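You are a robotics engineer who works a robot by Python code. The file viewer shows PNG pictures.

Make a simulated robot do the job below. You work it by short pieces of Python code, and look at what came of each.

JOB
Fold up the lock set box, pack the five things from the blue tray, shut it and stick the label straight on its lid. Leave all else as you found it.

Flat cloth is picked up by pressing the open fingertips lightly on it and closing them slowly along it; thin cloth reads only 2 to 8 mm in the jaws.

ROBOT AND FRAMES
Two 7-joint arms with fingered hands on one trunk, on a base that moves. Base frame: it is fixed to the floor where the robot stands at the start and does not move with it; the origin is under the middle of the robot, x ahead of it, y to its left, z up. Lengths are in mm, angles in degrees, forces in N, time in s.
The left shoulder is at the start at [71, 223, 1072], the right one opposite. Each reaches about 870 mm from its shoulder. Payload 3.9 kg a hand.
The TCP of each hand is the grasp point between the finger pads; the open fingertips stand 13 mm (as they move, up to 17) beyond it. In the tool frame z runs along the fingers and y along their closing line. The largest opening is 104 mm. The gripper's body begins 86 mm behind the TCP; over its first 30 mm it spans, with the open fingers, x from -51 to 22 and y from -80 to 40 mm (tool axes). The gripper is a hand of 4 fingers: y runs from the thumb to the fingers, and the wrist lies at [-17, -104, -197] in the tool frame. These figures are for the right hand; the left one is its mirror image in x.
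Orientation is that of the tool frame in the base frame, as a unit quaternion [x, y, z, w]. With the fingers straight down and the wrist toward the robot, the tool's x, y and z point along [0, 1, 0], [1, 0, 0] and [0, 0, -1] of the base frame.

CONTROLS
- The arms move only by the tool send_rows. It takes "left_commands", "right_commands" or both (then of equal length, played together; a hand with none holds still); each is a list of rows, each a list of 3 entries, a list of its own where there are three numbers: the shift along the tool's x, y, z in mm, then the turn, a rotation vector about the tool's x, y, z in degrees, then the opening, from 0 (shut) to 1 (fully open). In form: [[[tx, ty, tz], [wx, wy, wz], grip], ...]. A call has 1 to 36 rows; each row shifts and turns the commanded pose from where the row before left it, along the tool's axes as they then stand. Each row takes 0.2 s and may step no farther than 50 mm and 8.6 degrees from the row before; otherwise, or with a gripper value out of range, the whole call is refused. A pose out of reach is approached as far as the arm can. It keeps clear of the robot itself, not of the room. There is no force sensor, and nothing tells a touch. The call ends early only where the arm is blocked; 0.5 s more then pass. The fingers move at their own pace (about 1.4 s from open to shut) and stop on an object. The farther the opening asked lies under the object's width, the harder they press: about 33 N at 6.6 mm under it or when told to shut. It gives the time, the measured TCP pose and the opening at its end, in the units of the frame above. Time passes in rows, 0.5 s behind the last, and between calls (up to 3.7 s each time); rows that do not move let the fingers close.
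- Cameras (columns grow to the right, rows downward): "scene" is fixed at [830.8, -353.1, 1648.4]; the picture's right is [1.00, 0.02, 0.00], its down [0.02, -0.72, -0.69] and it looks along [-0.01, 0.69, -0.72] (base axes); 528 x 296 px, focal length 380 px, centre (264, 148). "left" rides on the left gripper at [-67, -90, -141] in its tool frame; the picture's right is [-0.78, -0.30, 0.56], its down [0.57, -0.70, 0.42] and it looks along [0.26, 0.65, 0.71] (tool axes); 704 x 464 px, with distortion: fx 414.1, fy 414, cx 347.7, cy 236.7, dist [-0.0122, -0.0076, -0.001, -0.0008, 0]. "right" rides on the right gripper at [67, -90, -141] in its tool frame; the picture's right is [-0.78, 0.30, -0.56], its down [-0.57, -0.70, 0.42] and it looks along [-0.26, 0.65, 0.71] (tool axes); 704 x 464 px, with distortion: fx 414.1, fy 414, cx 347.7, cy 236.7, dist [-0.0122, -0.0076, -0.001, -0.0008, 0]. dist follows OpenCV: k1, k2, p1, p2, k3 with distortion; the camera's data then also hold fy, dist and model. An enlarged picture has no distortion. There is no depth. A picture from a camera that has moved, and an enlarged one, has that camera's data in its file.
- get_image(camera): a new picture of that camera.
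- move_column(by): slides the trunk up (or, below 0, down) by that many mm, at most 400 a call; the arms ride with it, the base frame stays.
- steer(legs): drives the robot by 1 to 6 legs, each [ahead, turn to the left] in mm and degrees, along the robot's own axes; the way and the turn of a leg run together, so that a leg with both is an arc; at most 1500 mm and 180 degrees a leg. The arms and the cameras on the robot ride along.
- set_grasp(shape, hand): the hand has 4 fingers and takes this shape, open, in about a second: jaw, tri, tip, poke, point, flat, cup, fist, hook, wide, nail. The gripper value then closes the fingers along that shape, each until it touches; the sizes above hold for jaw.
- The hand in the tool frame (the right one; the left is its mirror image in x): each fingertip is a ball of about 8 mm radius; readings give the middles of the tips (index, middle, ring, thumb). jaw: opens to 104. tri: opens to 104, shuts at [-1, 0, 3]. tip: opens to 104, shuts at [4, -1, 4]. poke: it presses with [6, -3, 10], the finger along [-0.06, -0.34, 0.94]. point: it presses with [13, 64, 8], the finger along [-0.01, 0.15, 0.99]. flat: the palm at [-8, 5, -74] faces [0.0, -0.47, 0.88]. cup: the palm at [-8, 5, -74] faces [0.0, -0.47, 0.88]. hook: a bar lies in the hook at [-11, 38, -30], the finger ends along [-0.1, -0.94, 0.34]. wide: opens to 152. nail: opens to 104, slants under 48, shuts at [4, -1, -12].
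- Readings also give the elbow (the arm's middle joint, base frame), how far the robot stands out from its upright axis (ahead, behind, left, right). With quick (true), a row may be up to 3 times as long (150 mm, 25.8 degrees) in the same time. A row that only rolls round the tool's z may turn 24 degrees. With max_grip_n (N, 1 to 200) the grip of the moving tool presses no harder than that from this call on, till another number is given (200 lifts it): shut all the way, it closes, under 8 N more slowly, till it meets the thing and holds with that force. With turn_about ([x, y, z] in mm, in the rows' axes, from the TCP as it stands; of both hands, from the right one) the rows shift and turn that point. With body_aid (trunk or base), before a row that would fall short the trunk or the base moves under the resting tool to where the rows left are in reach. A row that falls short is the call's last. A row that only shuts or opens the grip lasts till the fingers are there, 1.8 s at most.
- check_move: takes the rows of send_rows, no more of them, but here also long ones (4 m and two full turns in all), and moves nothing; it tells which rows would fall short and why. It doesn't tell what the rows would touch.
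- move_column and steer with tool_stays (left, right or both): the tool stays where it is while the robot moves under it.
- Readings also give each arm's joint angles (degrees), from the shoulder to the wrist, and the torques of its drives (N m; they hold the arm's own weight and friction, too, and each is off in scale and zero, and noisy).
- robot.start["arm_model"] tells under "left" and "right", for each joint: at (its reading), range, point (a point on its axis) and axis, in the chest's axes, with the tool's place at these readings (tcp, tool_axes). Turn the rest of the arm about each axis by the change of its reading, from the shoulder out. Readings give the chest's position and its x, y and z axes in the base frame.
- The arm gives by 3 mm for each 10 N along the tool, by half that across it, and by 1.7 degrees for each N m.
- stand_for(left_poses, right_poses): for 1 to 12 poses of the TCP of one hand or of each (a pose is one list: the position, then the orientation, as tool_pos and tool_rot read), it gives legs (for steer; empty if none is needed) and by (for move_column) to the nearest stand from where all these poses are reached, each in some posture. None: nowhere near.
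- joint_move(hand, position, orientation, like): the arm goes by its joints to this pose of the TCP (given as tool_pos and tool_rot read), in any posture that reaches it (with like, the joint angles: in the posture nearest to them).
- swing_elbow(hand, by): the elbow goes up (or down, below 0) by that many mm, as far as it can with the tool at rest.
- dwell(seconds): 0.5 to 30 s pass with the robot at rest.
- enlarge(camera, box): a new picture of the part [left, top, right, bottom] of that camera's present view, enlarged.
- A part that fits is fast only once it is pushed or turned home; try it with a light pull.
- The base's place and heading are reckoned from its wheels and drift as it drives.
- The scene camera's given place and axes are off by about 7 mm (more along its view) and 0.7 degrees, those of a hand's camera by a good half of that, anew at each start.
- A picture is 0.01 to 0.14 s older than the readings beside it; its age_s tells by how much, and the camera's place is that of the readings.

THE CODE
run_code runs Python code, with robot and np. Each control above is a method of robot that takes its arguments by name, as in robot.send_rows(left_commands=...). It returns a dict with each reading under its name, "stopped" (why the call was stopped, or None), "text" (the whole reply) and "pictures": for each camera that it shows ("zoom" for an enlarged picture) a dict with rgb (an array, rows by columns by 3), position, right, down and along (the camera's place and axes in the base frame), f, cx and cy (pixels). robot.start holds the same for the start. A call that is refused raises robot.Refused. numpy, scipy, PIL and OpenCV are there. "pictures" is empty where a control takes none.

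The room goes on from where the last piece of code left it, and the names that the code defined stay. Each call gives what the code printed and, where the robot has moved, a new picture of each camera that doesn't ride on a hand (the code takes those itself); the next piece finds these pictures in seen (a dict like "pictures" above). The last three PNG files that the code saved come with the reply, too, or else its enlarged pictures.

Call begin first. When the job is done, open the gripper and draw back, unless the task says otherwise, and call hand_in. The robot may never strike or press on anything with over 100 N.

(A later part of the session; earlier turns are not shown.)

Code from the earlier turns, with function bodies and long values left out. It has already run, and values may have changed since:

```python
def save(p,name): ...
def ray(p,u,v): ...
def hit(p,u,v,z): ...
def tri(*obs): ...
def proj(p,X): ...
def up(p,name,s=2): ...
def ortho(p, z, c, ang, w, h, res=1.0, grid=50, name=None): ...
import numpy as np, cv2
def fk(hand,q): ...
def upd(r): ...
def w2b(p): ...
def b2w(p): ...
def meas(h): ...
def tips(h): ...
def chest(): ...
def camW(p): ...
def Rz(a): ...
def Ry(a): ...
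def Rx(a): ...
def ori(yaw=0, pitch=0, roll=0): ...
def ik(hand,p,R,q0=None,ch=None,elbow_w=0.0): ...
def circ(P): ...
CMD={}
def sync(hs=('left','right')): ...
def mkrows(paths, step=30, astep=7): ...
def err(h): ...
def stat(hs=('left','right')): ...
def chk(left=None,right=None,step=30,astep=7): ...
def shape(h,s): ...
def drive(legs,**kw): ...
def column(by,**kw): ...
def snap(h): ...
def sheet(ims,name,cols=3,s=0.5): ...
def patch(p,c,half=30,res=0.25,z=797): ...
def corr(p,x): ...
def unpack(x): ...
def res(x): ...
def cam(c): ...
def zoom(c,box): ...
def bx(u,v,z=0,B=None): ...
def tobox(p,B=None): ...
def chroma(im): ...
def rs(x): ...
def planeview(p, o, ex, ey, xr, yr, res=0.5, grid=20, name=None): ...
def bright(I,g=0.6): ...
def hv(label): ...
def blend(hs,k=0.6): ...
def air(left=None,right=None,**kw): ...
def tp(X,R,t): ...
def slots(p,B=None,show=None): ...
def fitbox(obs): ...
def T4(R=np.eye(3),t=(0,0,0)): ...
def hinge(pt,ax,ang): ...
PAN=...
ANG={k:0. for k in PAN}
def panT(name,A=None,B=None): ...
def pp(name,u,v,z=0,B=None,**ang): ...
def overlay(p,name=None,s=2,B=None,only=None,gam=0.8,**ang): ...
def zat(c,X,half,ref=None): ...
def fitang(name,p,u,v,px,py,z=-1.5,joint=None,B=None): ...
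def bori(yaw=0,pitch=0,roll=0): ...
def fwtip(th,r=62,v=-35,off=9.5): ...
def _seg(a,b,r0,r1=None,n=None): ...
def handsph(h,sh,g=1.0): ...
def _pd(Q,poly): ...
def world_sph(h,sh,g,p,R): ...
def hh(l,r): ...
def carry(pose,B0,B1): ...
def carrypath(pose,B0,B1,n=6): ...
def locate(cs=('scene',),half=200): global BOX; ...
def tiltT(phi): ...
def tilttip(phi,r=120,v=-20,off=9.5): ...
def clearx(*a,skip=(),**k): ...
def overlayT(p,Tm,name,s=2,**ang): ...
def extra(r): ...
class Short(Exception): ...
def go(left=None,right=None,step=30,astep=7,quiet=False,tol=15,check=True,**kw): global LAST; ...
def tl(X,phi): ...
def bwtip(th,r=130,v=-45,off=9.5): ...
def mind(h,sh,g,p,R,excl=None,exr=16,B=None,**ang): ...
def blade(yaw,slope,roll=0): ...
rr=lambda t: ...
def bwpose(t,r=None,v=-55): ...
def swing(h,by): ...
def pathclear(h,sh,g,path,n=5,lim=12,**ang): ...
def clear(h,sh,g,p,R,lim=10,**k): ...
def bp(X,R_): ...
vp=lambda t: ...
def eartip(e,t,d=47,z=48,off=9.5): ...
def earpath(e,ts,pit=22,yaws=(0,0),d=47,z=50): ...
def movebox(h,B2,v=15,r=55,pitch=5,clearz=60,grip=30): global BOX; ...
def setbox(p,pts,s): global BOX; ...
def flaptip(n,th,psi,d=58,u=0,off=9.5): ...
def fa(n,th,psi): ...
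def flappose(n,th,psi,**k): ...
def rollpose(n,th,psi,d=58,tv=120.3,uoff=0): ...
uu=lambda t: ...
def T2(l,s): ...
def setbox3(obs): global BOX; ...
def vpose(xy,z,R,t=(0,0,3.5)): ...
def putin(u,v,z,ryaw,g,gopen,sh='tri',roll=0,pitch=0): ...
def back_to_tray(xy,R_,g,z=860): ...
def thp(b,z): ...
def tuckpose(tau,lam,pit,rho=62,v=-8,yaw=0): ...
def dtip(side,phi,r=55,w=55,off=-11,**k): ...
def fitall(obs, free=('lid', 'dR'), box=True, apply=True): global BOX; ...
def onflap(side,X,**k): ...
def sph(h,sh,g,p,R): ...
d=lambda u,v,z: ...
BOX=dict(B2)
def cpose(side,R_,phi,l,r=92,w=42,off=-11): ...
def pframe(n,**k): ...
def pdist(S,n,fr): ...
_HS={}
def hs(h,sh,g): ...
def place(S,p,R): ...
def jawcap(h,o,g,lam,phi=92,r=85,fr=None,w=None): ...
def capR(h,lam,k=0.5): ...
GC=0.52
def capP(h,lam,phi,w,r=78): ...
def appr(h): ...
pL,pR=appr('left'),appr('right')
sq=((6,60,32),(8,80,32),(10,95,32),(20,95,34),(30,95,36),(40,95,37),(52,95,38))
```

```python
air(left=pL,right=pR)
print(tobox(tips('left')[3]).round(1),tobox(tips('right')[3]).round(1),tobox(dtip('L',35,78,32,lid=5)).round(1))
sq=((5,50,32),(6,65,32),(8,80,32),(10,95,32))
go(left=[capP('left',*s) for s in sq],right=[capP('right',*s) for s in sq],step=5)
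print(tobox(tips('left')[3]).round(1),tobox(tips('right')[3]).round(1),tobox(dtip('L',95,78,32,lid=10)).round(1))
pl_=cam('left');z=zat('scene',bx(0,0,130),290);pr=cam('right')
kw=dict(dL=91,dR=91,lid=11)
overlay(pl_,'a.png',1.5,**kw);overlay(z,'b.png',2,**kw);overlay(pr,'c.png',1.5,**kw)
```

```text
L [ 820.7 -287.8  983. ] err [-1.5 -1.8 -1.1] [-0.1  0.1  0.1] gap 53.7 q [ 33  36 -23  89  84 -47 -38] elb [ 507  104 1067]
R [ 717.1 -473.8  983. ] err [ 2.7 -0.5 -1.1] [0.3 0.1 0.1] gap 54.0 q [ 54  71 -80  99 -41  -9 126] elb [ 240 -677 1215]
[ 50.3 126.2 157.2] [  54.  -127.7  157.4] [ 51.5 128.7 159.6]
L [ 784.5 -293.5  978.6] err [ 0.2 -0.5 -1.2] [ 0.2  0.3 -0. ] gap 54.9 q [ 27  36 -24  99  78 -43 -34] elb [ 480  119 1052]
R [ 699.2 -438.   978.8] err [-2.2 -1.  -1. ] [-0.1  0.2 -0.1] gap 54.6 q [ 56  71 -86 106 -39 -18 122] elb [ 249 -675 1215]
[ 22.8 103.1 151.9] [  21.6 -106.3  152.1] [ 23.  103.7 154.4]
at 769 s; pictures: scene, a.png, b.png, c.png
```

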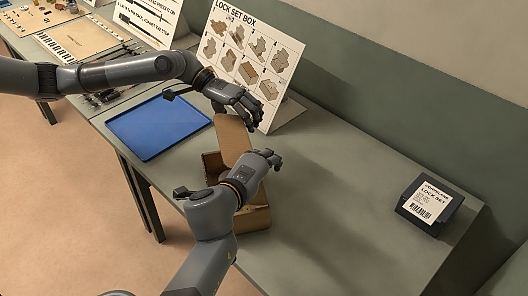

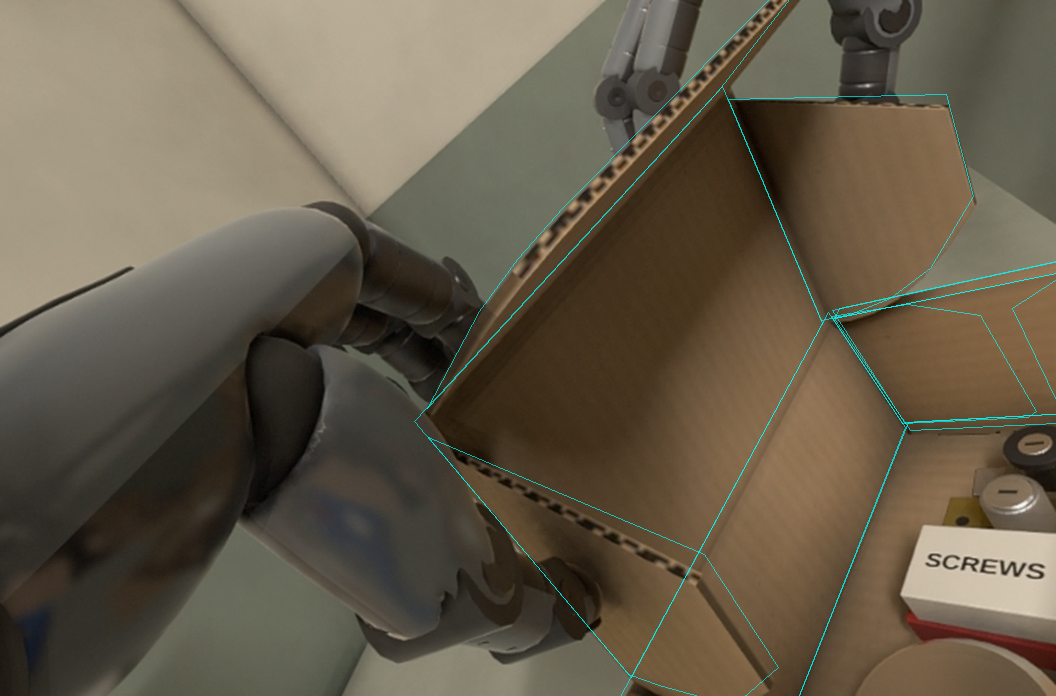

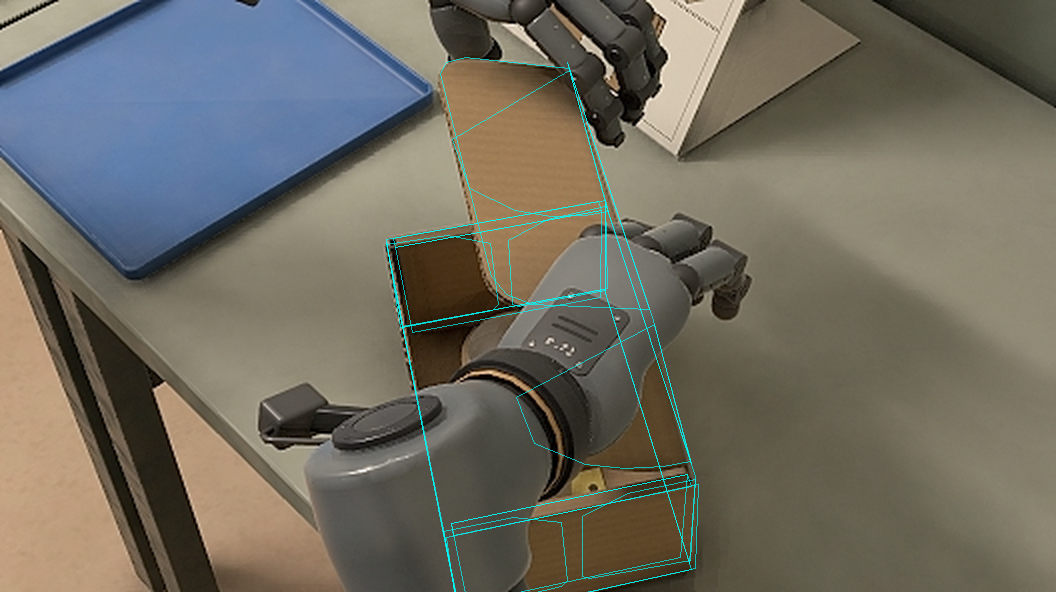

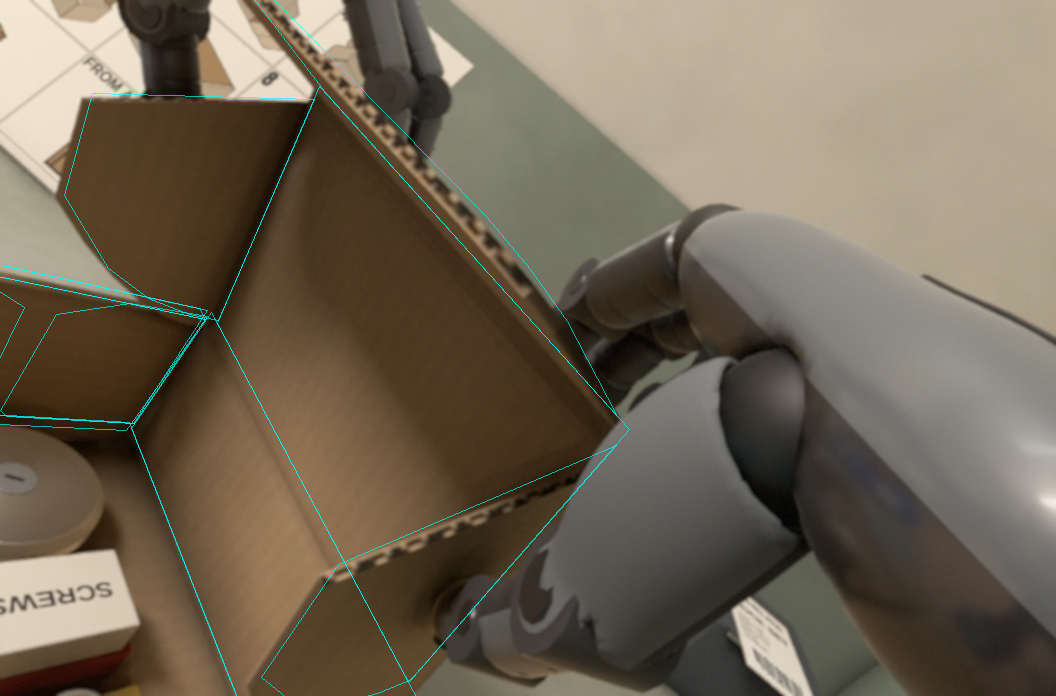

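```python
sq=((10,32),(15,33),(20,34),(24,35))
go(left=[capP('left',l,98,w) for l,w in sq],right=[capP('right',l,96,w) for l,w in sq],step=5)
pl_=cam('left');z=zat('scene',bx(0,0,130),290);pr=cam('right')
kw=dict(dL=91,dR=91,lid=25)
overlay(pl_,'a.png',1.5,**kw);overlay(z,'b.png',2,**kw);overlay(pr,'c.png',1.5,**kw)
```

```text
L [ 764.4 -284.3  969.2] err [ 0.  -0.4  1.2] [ 0.3 -0.1 -0.3] gap 53.4 q [ 19  37 -23 104  79 -38 -42] elb [ 451  137 1035]
R [ 681.9 -426.6  968.2] err [-1.2 -1.1  0.1] [-0.3 -0.1 -0.1] gap 53.8 q [ 49  70 -83 108 -51 -26 123] elb [ 239 -676 1199]
at 771 s; pictures: scene, a.png, b.png, c.png
```

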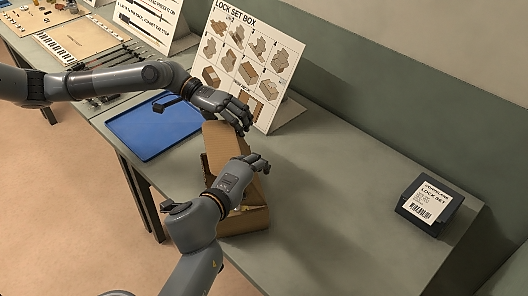

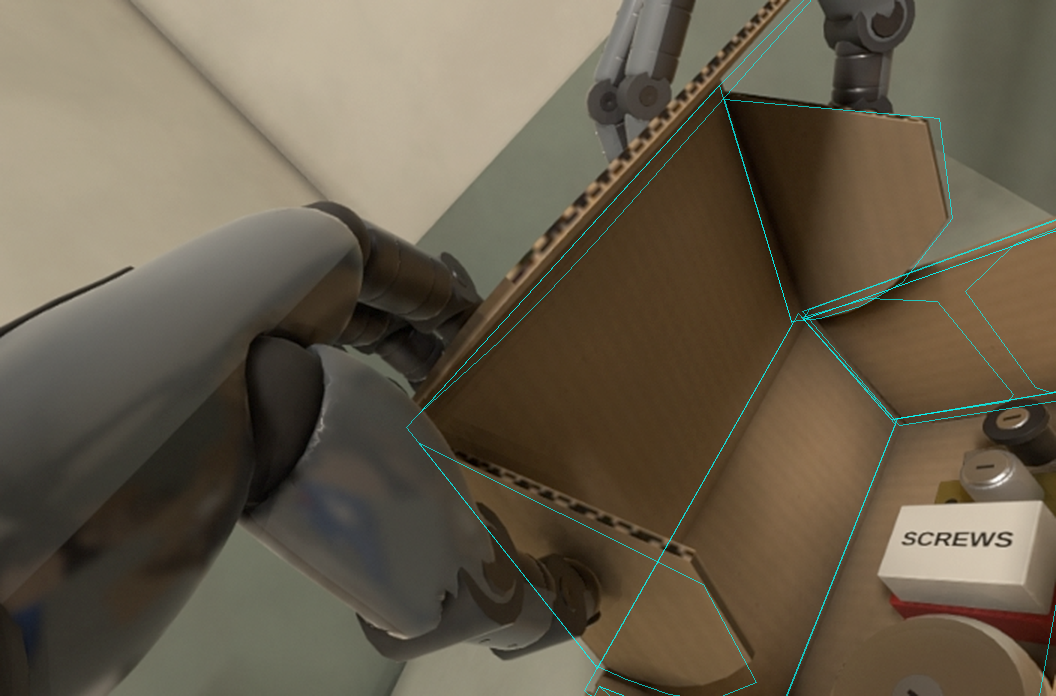

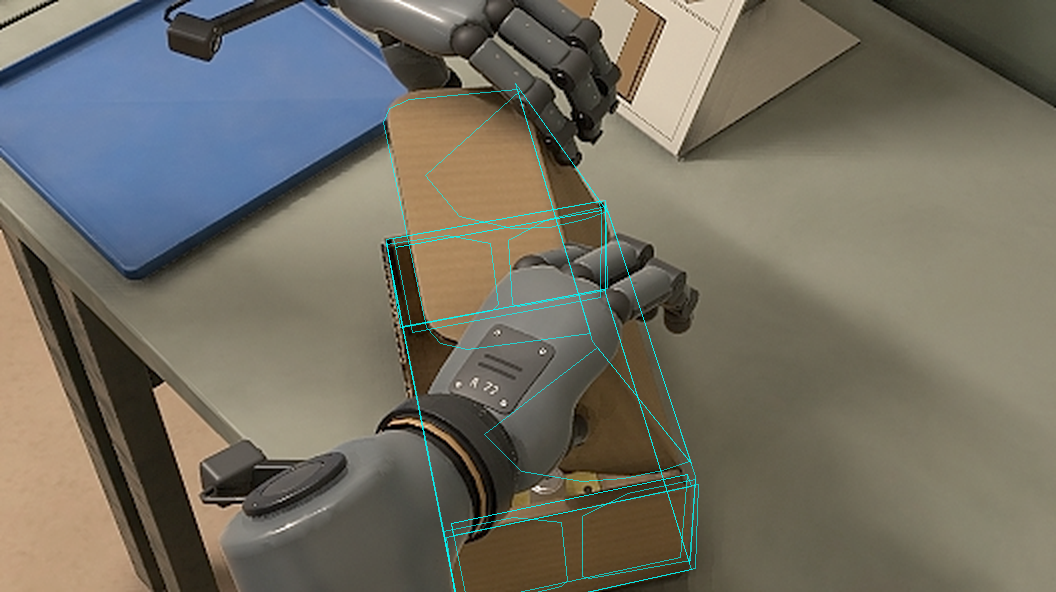

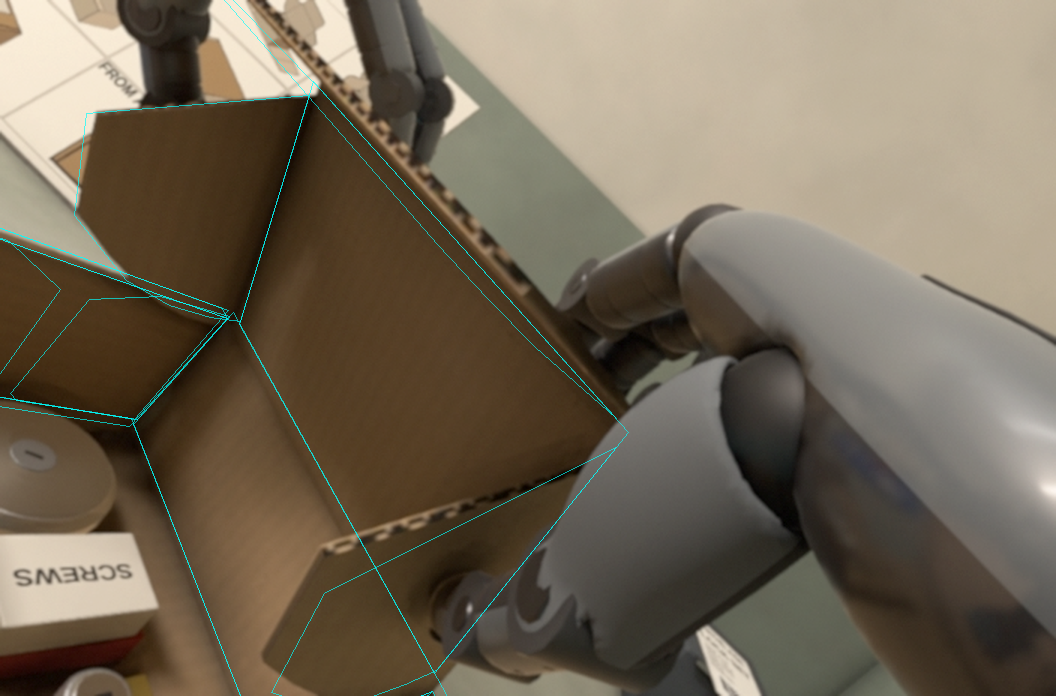

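```python
sq=((29,36),(35,37),(41,37),(46,38),(51,38))
go(left=[capP('left',l,95,w) for l,w in sq],right=[capP('right',l,92,w) for l,w in sq],step=6)
pl_=cam('left');z=zat('scene',bx(0,0,110),290);pr=cam('right')
kw=dict(dL=91,dR=91,lid=51)
overlay(pl_,'a.png',1.5,**kw);overlay(z,'b.png',2,**kw);overlay(pr,'c.png',1.5,**kw)
```

```text
L [ 741.9 -269.3  934.8] err [-0.  -0.2  0.5] [ 0.4  0.3 -0.4] gap 54.4 q [  8  32 -18 105  94 -33 -73] elb [ 397  146 1011]
R [ 656.3 -415.5  935.1] err [-2.4 -1.3  0.5] [-0.1 -0.1 -0.2] gap 44.2 q [ 40  65 -82 105 -72 -38 126] elb [ 225 -668 1162]
at 774 s; pictures: scene, a.png, b.png, c.png
```

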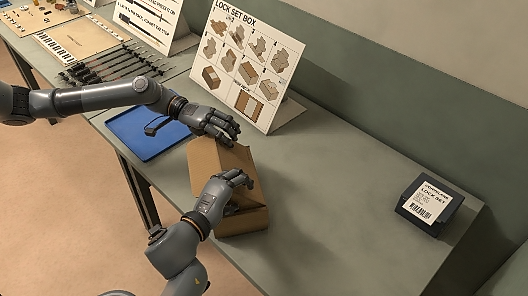

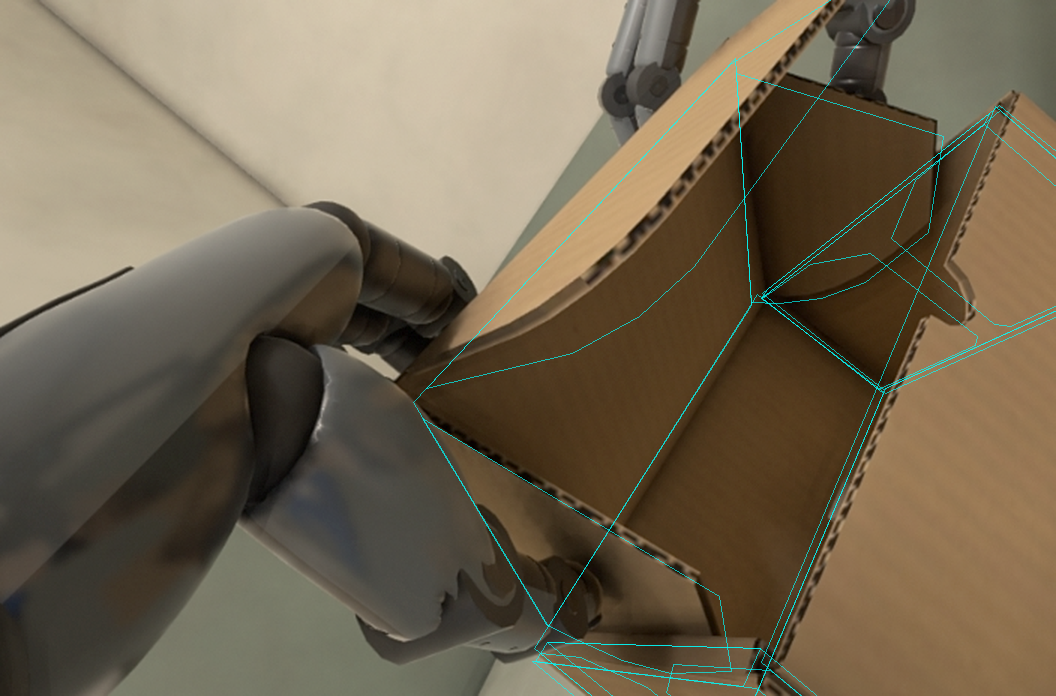

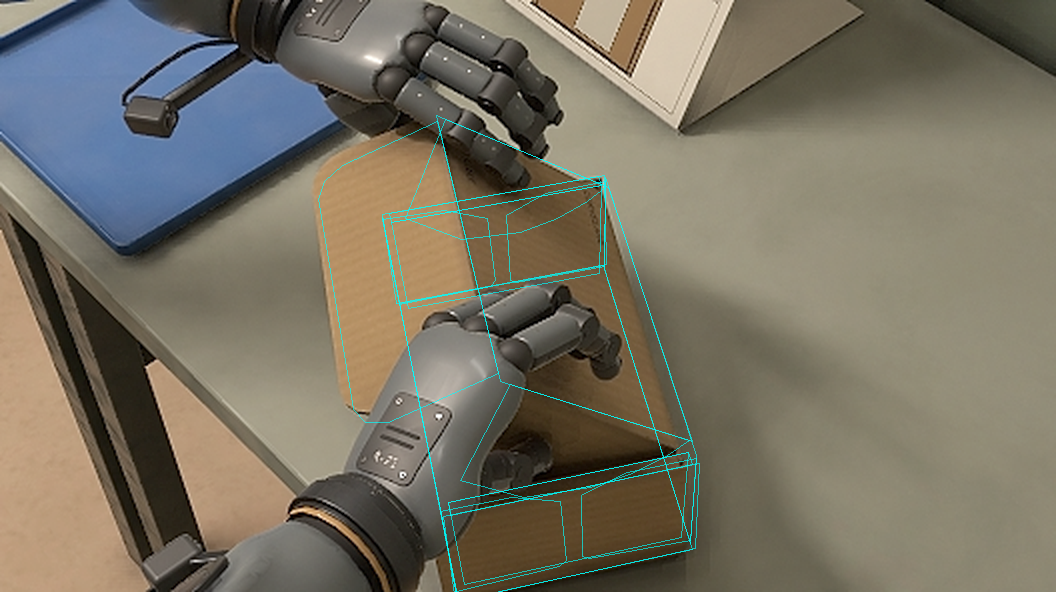

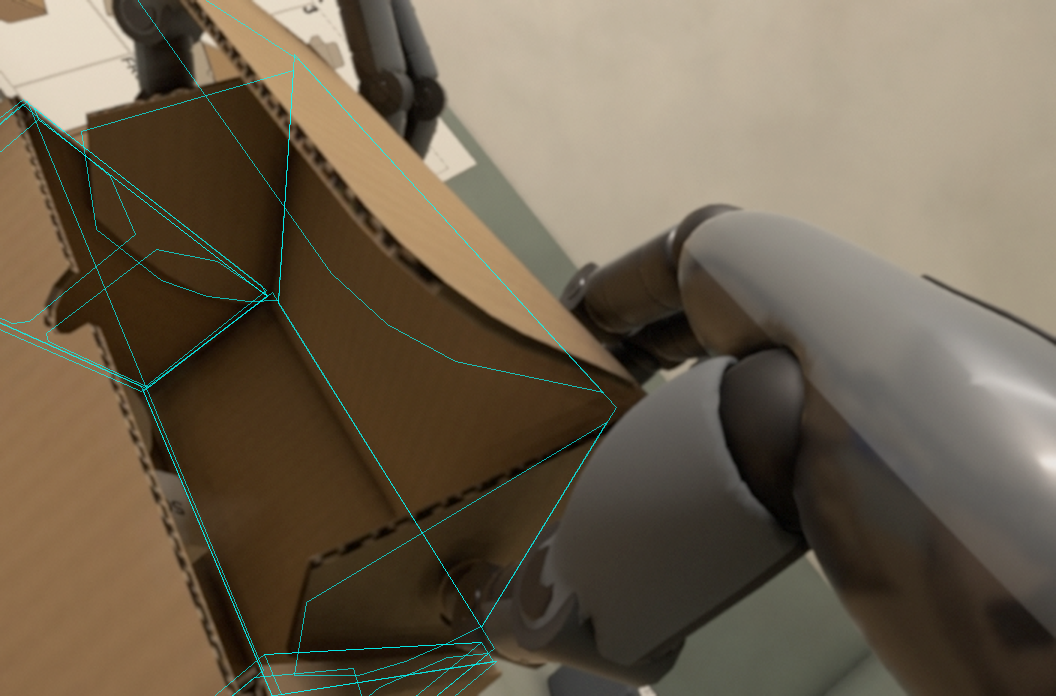

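```python
go(left=[(CMD['left'][0]+d(3,8,4),None)],right=[(CMD['right'][0]+d(3,-8,4),None)],step=4,quiet=True)
go(left=[(CMD['left'][0]+d(14,14,16),None)],right=[(CMD['right'][0]+d(14,-14,16),None)],step=8,quiet=True)
z=zat('scene',bx(0,0,110),290);overlay(z,'b.png',2,dL=89,dR=89,lid=42)
pl_=cam('left');overlay(pl_,'a.png',1.5,dL=89,dR=89,lid=42)
```

```text
at 776 s; pictures: scene, b.png, a.png
```

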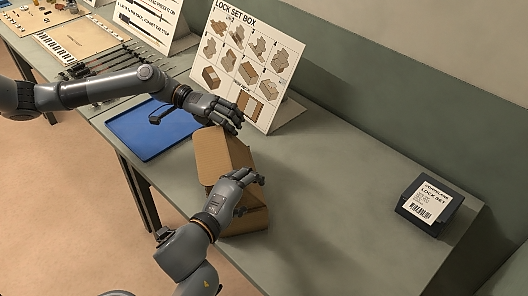

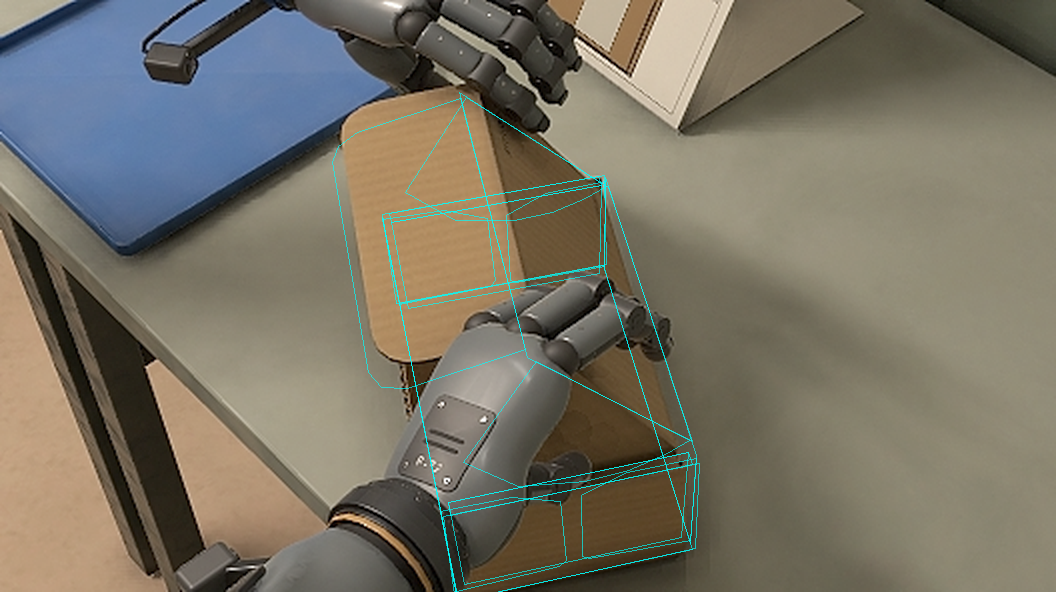

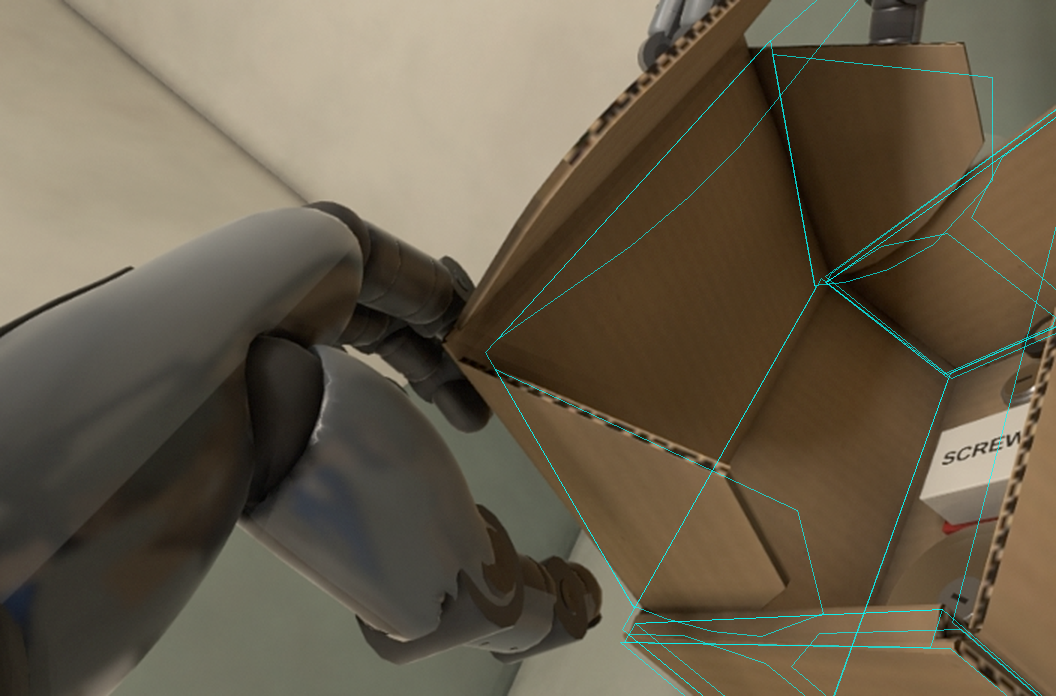

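```python
ANG.update(lid=35,dL=88,dR=88)
def wedge(lam,tau,rho=42,sig=42,v=0,extra=0,h='right'):
    T=pp('tuck',278+rho,v,-11,lid=lam,tuck=tau);F=pp('lid',278-sig,v,-11,lid=lam)
    a=tobox(F)-tobox(T);sep=np.linalg.norm(a);pit=np.degrees(np.arctan2(a[2],a[0]))
    R_=bori(0,pit,0);g=(sep+extra-16.5)/104
    return (tp((T+F)/2,R_,[0,0,3]),R_,float(g)),pit
for lam,tau in ((35,61),(38,75),(42,90),(45,105),(55,105),(62,103),(66,100)):
    (p,R_,g),pit=wedge(lam,tau,v=-3);k=ik('right',p,R_)
    print(lam,tau,round(pit),round(g,2),tobox(pp('tuck',355,0,-1.5,lid=lam,tuck=tau)).round(),clear('right','jaw',g,p,R_,lim=14,lid=lam,tuck=tau),k[0].round(),round(k[1],1),hh(('jaw',GC,*CMD['left']),('jaw',g,p,R_)))
```

```text
35 61 -26 0.63 [-81.  -0. 182.] index-lid:-1 middle-lid:-1 thumb-tuck:1 ring-lid:2 [ 83.  40. -83.  95.  78. -77.  86.] 0.0 53
38 75 -15 0.59 [-81.   0. 156.] index-lid:-1 middle-lid:-1 thumb-tuck:1 ring-lid:2 [ 81.  41. -85. 103.  63. -77.  95.] 0.0 51
42 90 -4 0.54 [-75.  -0. 129.] index-lid:-1 middle-lid:-1 thumb-tuck:1 ring-lid:2 [ 75.  41. -86. 109.  45. -81. 103.] 0.0 49
45 105 6 0.48 [-61.   0. 109.] index-lid:-1 middle-lid:-1 ring-lid:1 thumb-tuck:1 [ 66.  38. -84. 110.  26. -87. 105.] 0.0 47
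55 105 17 0.48 [-64.  -0.  86.] index-lid:-1 middle-lid:-1 ring-lid:1 thumb-tuck:1 [ 48.  31. -76. 108.  -1. -93.  97.] 0.0 48
62 103 22 0.49 [-66.  -0.  71.] index-lid:-1 middle-lid:-1 ring-lid:1 thumb-tuck:1 [ 35.  25. -69. 104. -19. -90.  90.] 0.0 52
66 100 25 0.5 [-68.  -0.  62.] index-lid:-1 middle-lid:-1 ring-lid:1 thumb-tuck:1 thumb-fw:8 [ 33.  24. -71. 103. -23. -89.  91.] 0.0 55
at 776 s; pictures: none, as the robot has not moved
```

```python
(p0,R0_,g0),_=wedge(35,61,rho=44,sig=38,v=-3,extra=12)
c=CMD['right'][0]
pR=[(c+d(0,-40,12),None,0.72),(c+d(-5,-50,90),bori(30,15,0)),(p0+d(0,-50,70),bori(8,-12,0)),(p0+d(8,0,45),R0_),(p0+d(3,0,14),R0_,g0)]
print(pathclear('right','jaw',0.72,pR,lim=25))
wsq=[wedge(l,t,rho=44,sig=40,v=-3)[0] for l,t in ((35,61),(38,75),(42,90),(45,105),(55,105),(62,103),(66,100))]
print(chk(right=pR+wsq))
```

```text
['index-lid:5 index-tuck:5 index-dR:10', 'ok', 'ok', 'ok', 'index-lid:12 middle-lid:12 ring-lid:15']
every row is in reach
right fingertips at the last pose, as now bent (base frame): [[726.0, 276.0, 932.0], [732.0, 256.0, 932.0], [735.0, 235.0, 935.0], [668.0, 249.0, 900.0]]
at 776 s; pictures: scene
```

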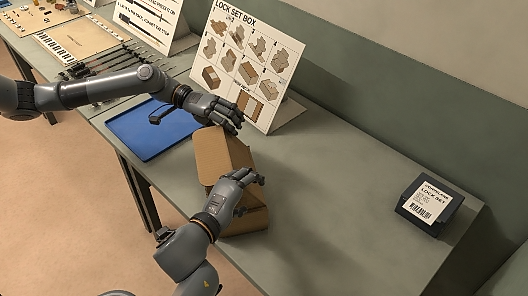

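```python
air(right=pR[:4])
pl_=cam('left');z=zat('scene',bx(0,0,110),290);pr=cam('right')
overlay(pl_,'a.png',2);overlay(z,'b.png',2);overlay(pr,'c.png',2)
```

```text
R [ 700.  -346.2 1030.6] err [-1.3 -1.7 -0.4] [-0.1  0.1 -0.2] gap 77.0 q [ 94  42 -89  96  85 -75  87] elb [ 402 -563 1316]
at 780 s; pictures: scene, a.png, b.png, c.png
```

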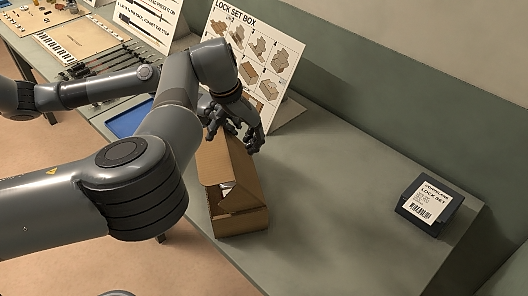

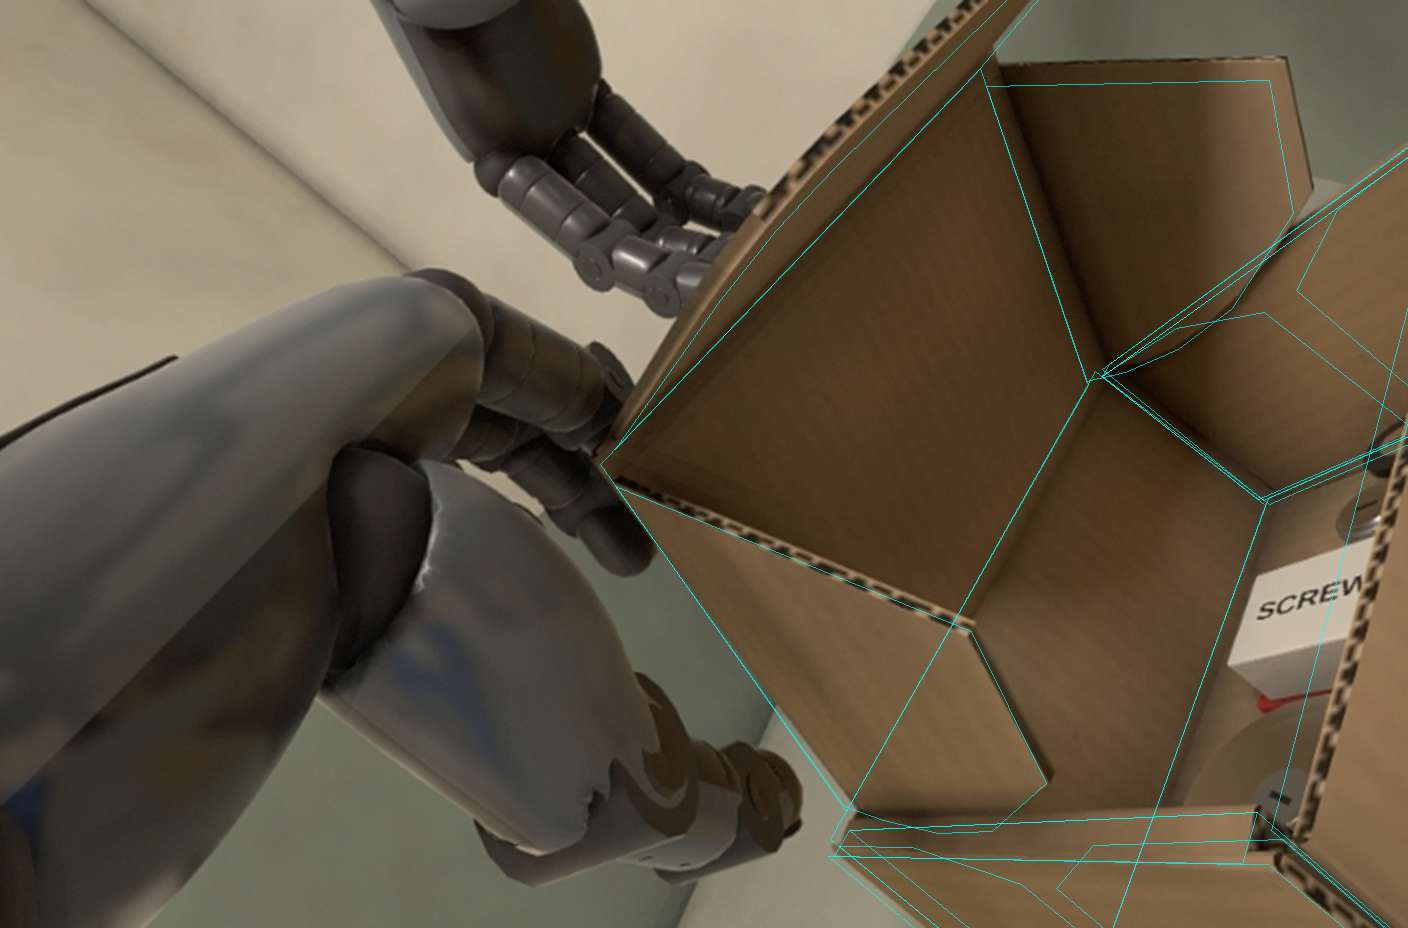

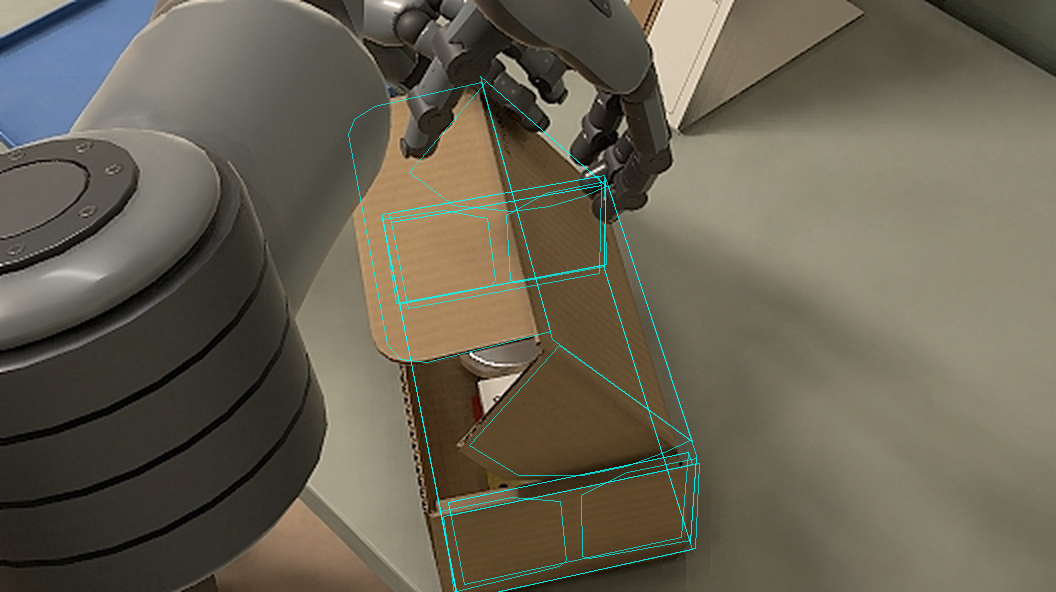

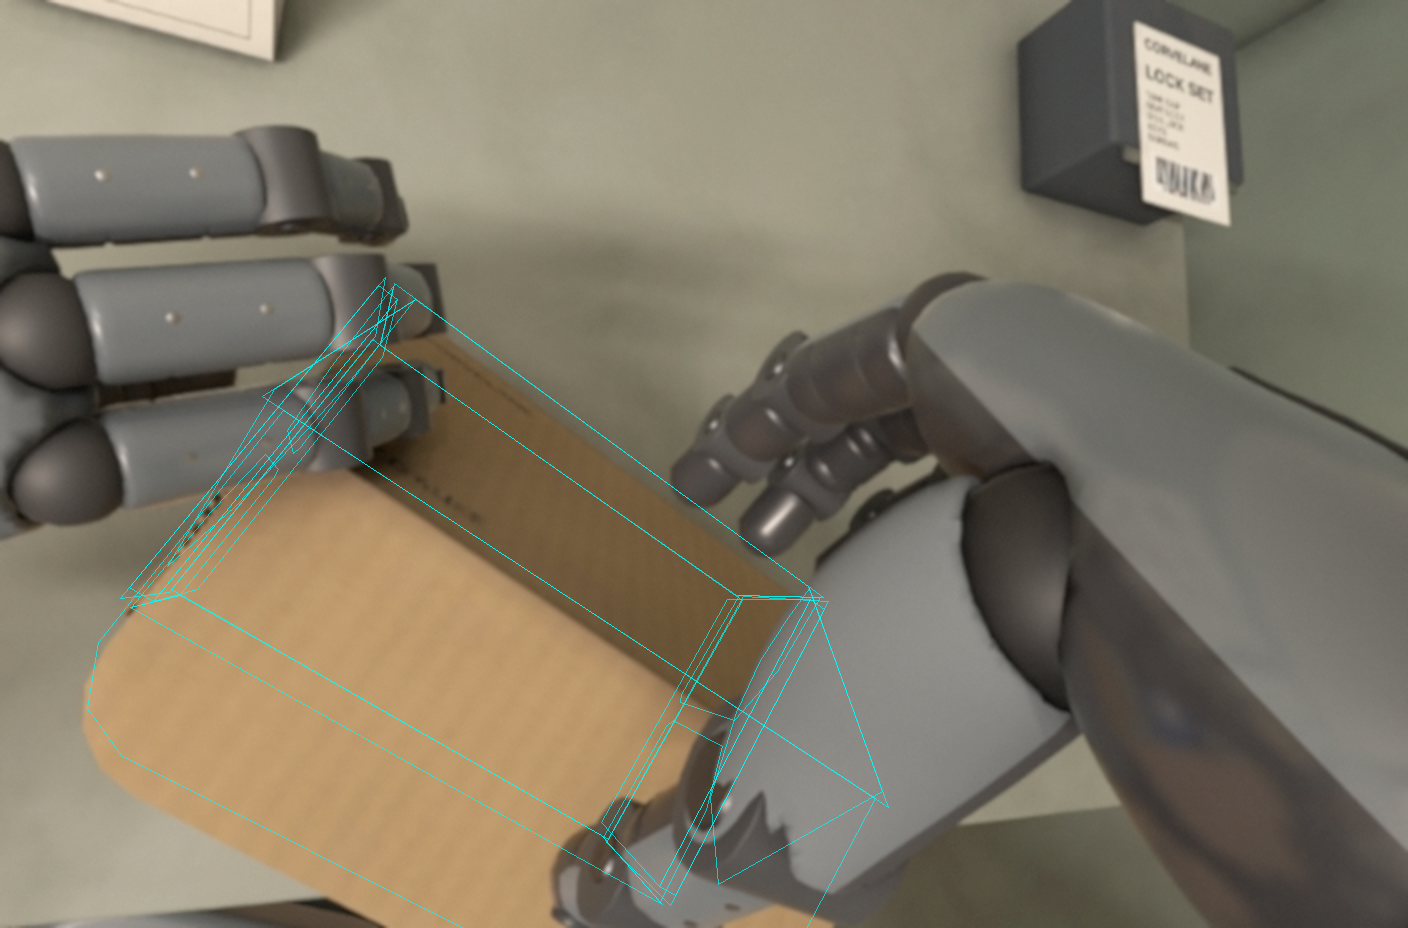

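```python
obs=[(pl_,2,'lid',(278,97,-1.5),(597,455)),(pl_,2,'lid',(278,-97,-1.5),(997,50)),(pl_,2,'dR',(248,-172,-1.5),(1286,58)),(pl_,2,'dL',(248,172,-1.5),(972,625)),
(pl_,2,'fw',(-150,106,-1.5),(1300,843)),(pl_,2,None,(-64,100.5,83.5),(1258,805)),(pl_,2,'lid',(150,-97,-1.5),(1106,372)),
(z,2,'lid',(278,-97,-1.5),(538,343)),(z,2,'dR',(248,-172,-1.5),(459,445)),(z,2,'lid',(150,-97,-1.5),(682,451)),(z,2,None,(-67,-110,83),(430,514)),(z,2,'tuck',(350,-86,-1.5),(385,358)),
(pr,2,'tuck',(350,86,-3),(84,705))]
fitall(obs,('lid','dR','dL','tuck','fw'))
overlay(pl_,'a.png',2);overlay(z,'b.png',2);overlay(pr,'c.png',2)
```

```text
{'c': array([ 700.5, -340.8]), 'yaw': np.float64(-31.6)} {'lid': np.float64(34.3), 'dR': np.float64(88.4), 'dL': np.float64(88.7), 'tuck': np.float64(66.1), 'fw': np.float64(86.9)} [ 0.8  2.4 -3.  -0.3  1.4 -0.3 -0.6 -0.4  0.  -0.3 -1.6 -3.2 -0.9  0.1  0.2 -0.8 -2.6 -0.4 -1.8 -1.7 -1.1  0.1  2.3  3.1 -2.6  0.3]
at 780 s; pictures: a.png, b.png, c.png
```

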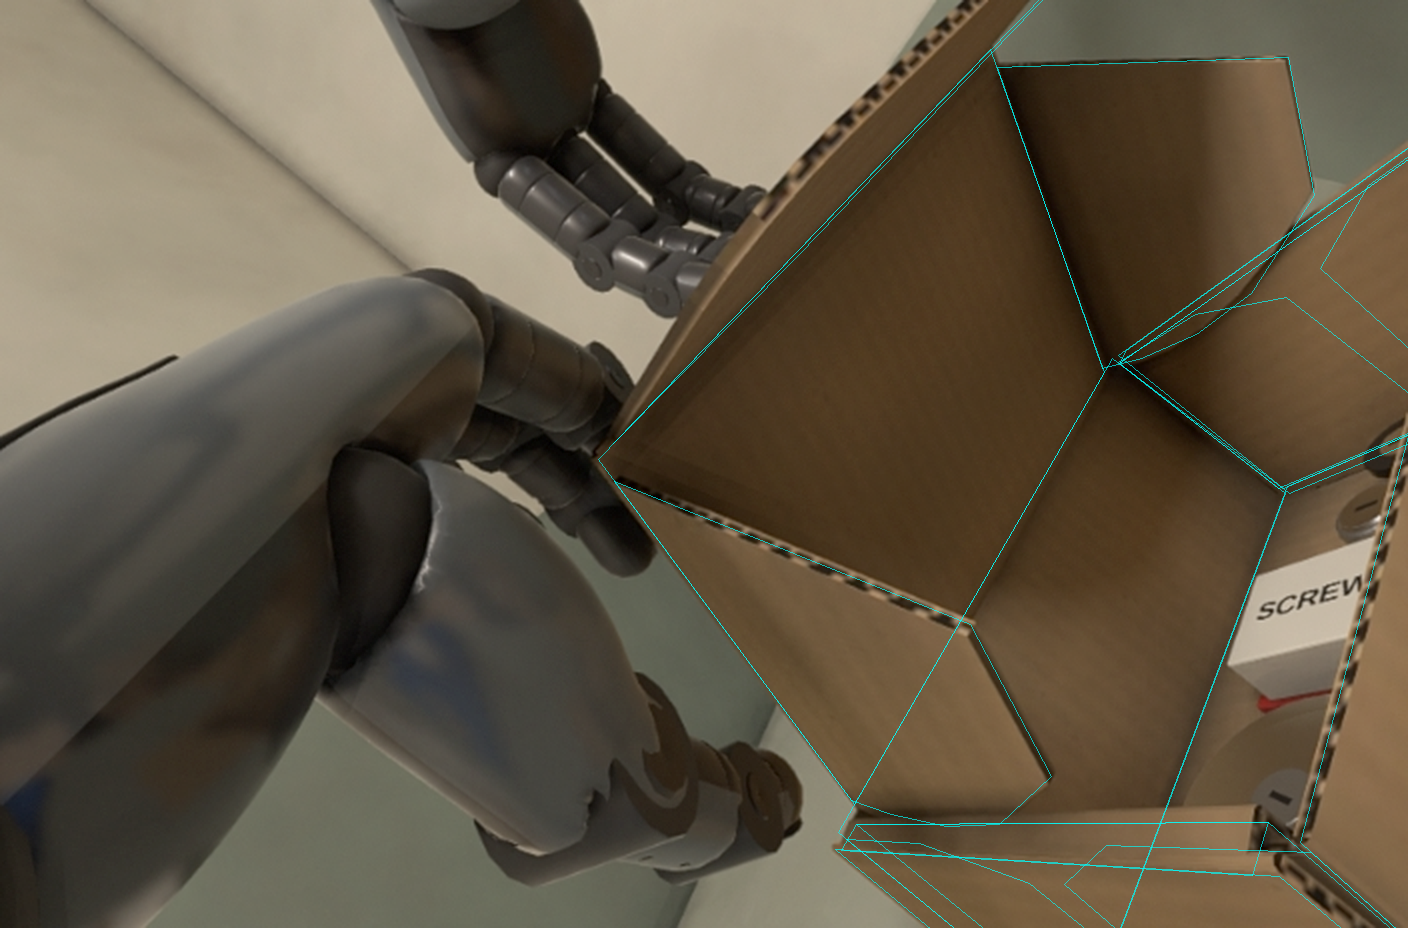

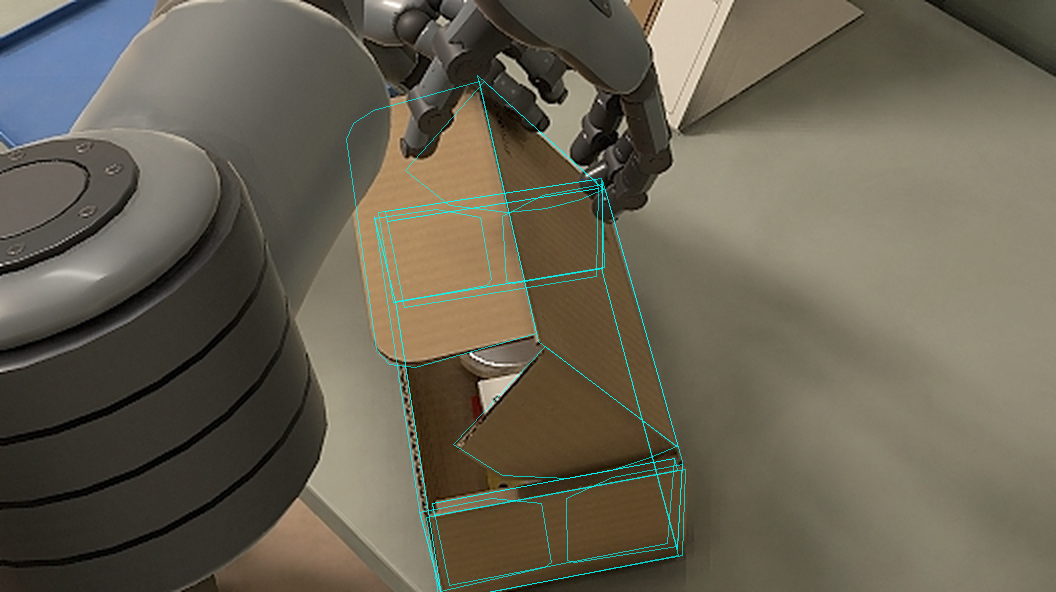

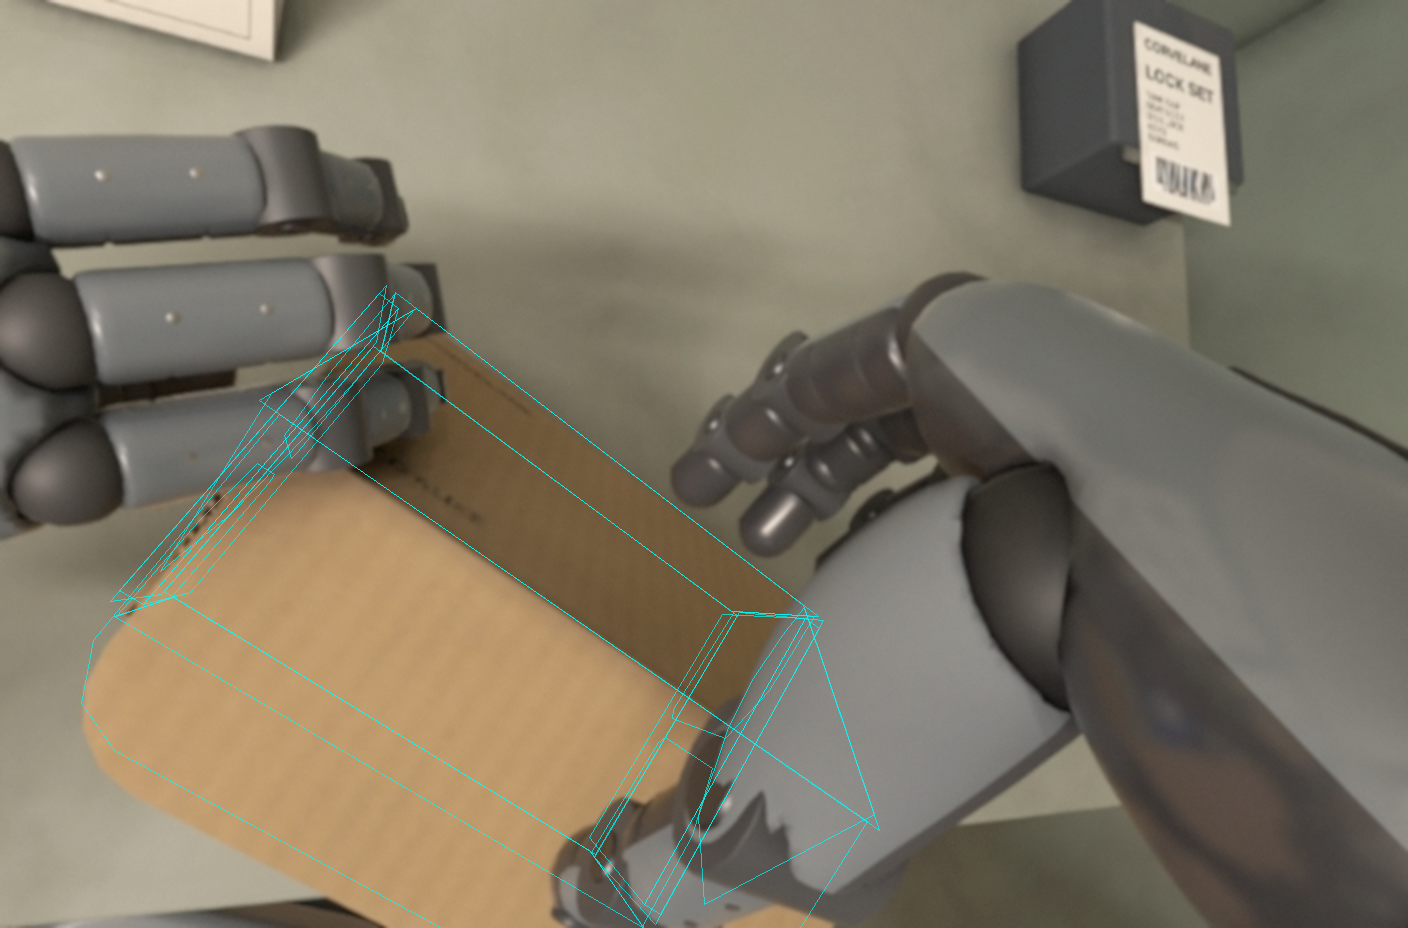

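```python
ANG.update(tuck=65,fw=87.5)
W_=lambda l,t,e=0: wedge(l,t,rho=45,sig=38,v=-3,extra=e)[0]
p0,R0_,g0=W_(34,65,6)
air(right=[(p0+d(4,0,16),R0_,g0)],quiet=True)
go(right=[(p0,R0_,g0),W_(36,70),W_(38,78),W_(40,86,-1)],step=5,astep=3)
print([tobox(t).round(1) for t in tips('right')],tobox(pp('tuck',278+45,0,-11,lid=40,tuck=86)).round(1),tobox(pp('lid',278-38,0,-11,lid=40,tuck=86)).round(1))
pl_=cam('left');z=zat('scene',bx(0,0,110),290);pr=cam('right')
kw=dict(lid=40,tuck=86)
overlay(pl_,'a.png',1.5,**kw);overlay(z,'b.png',2,**kw);overlay(pr,'c.png',1.5,**kw)
```

```text
R [ 684.4 -332.8  968.7] err [ 1.1  1.  -0.4] [ 0.  -0.1  0.3] gap 54.1 q [  92   42 -102  110   55  -72  113] elb [ 405 -564 1300]
[array([ 17.6,   8.9, 156.6]), array([ 17.7, -13.5, 157.4]), array([ 17.7, -34.8, 160.4]), array([-51. ,  -1.1, 162.6])] [-55.4  -0.  163.9] [ 18.2  -0.  158.4]
at 784 s; pictures: scene, a.png, b.png, c.png
```

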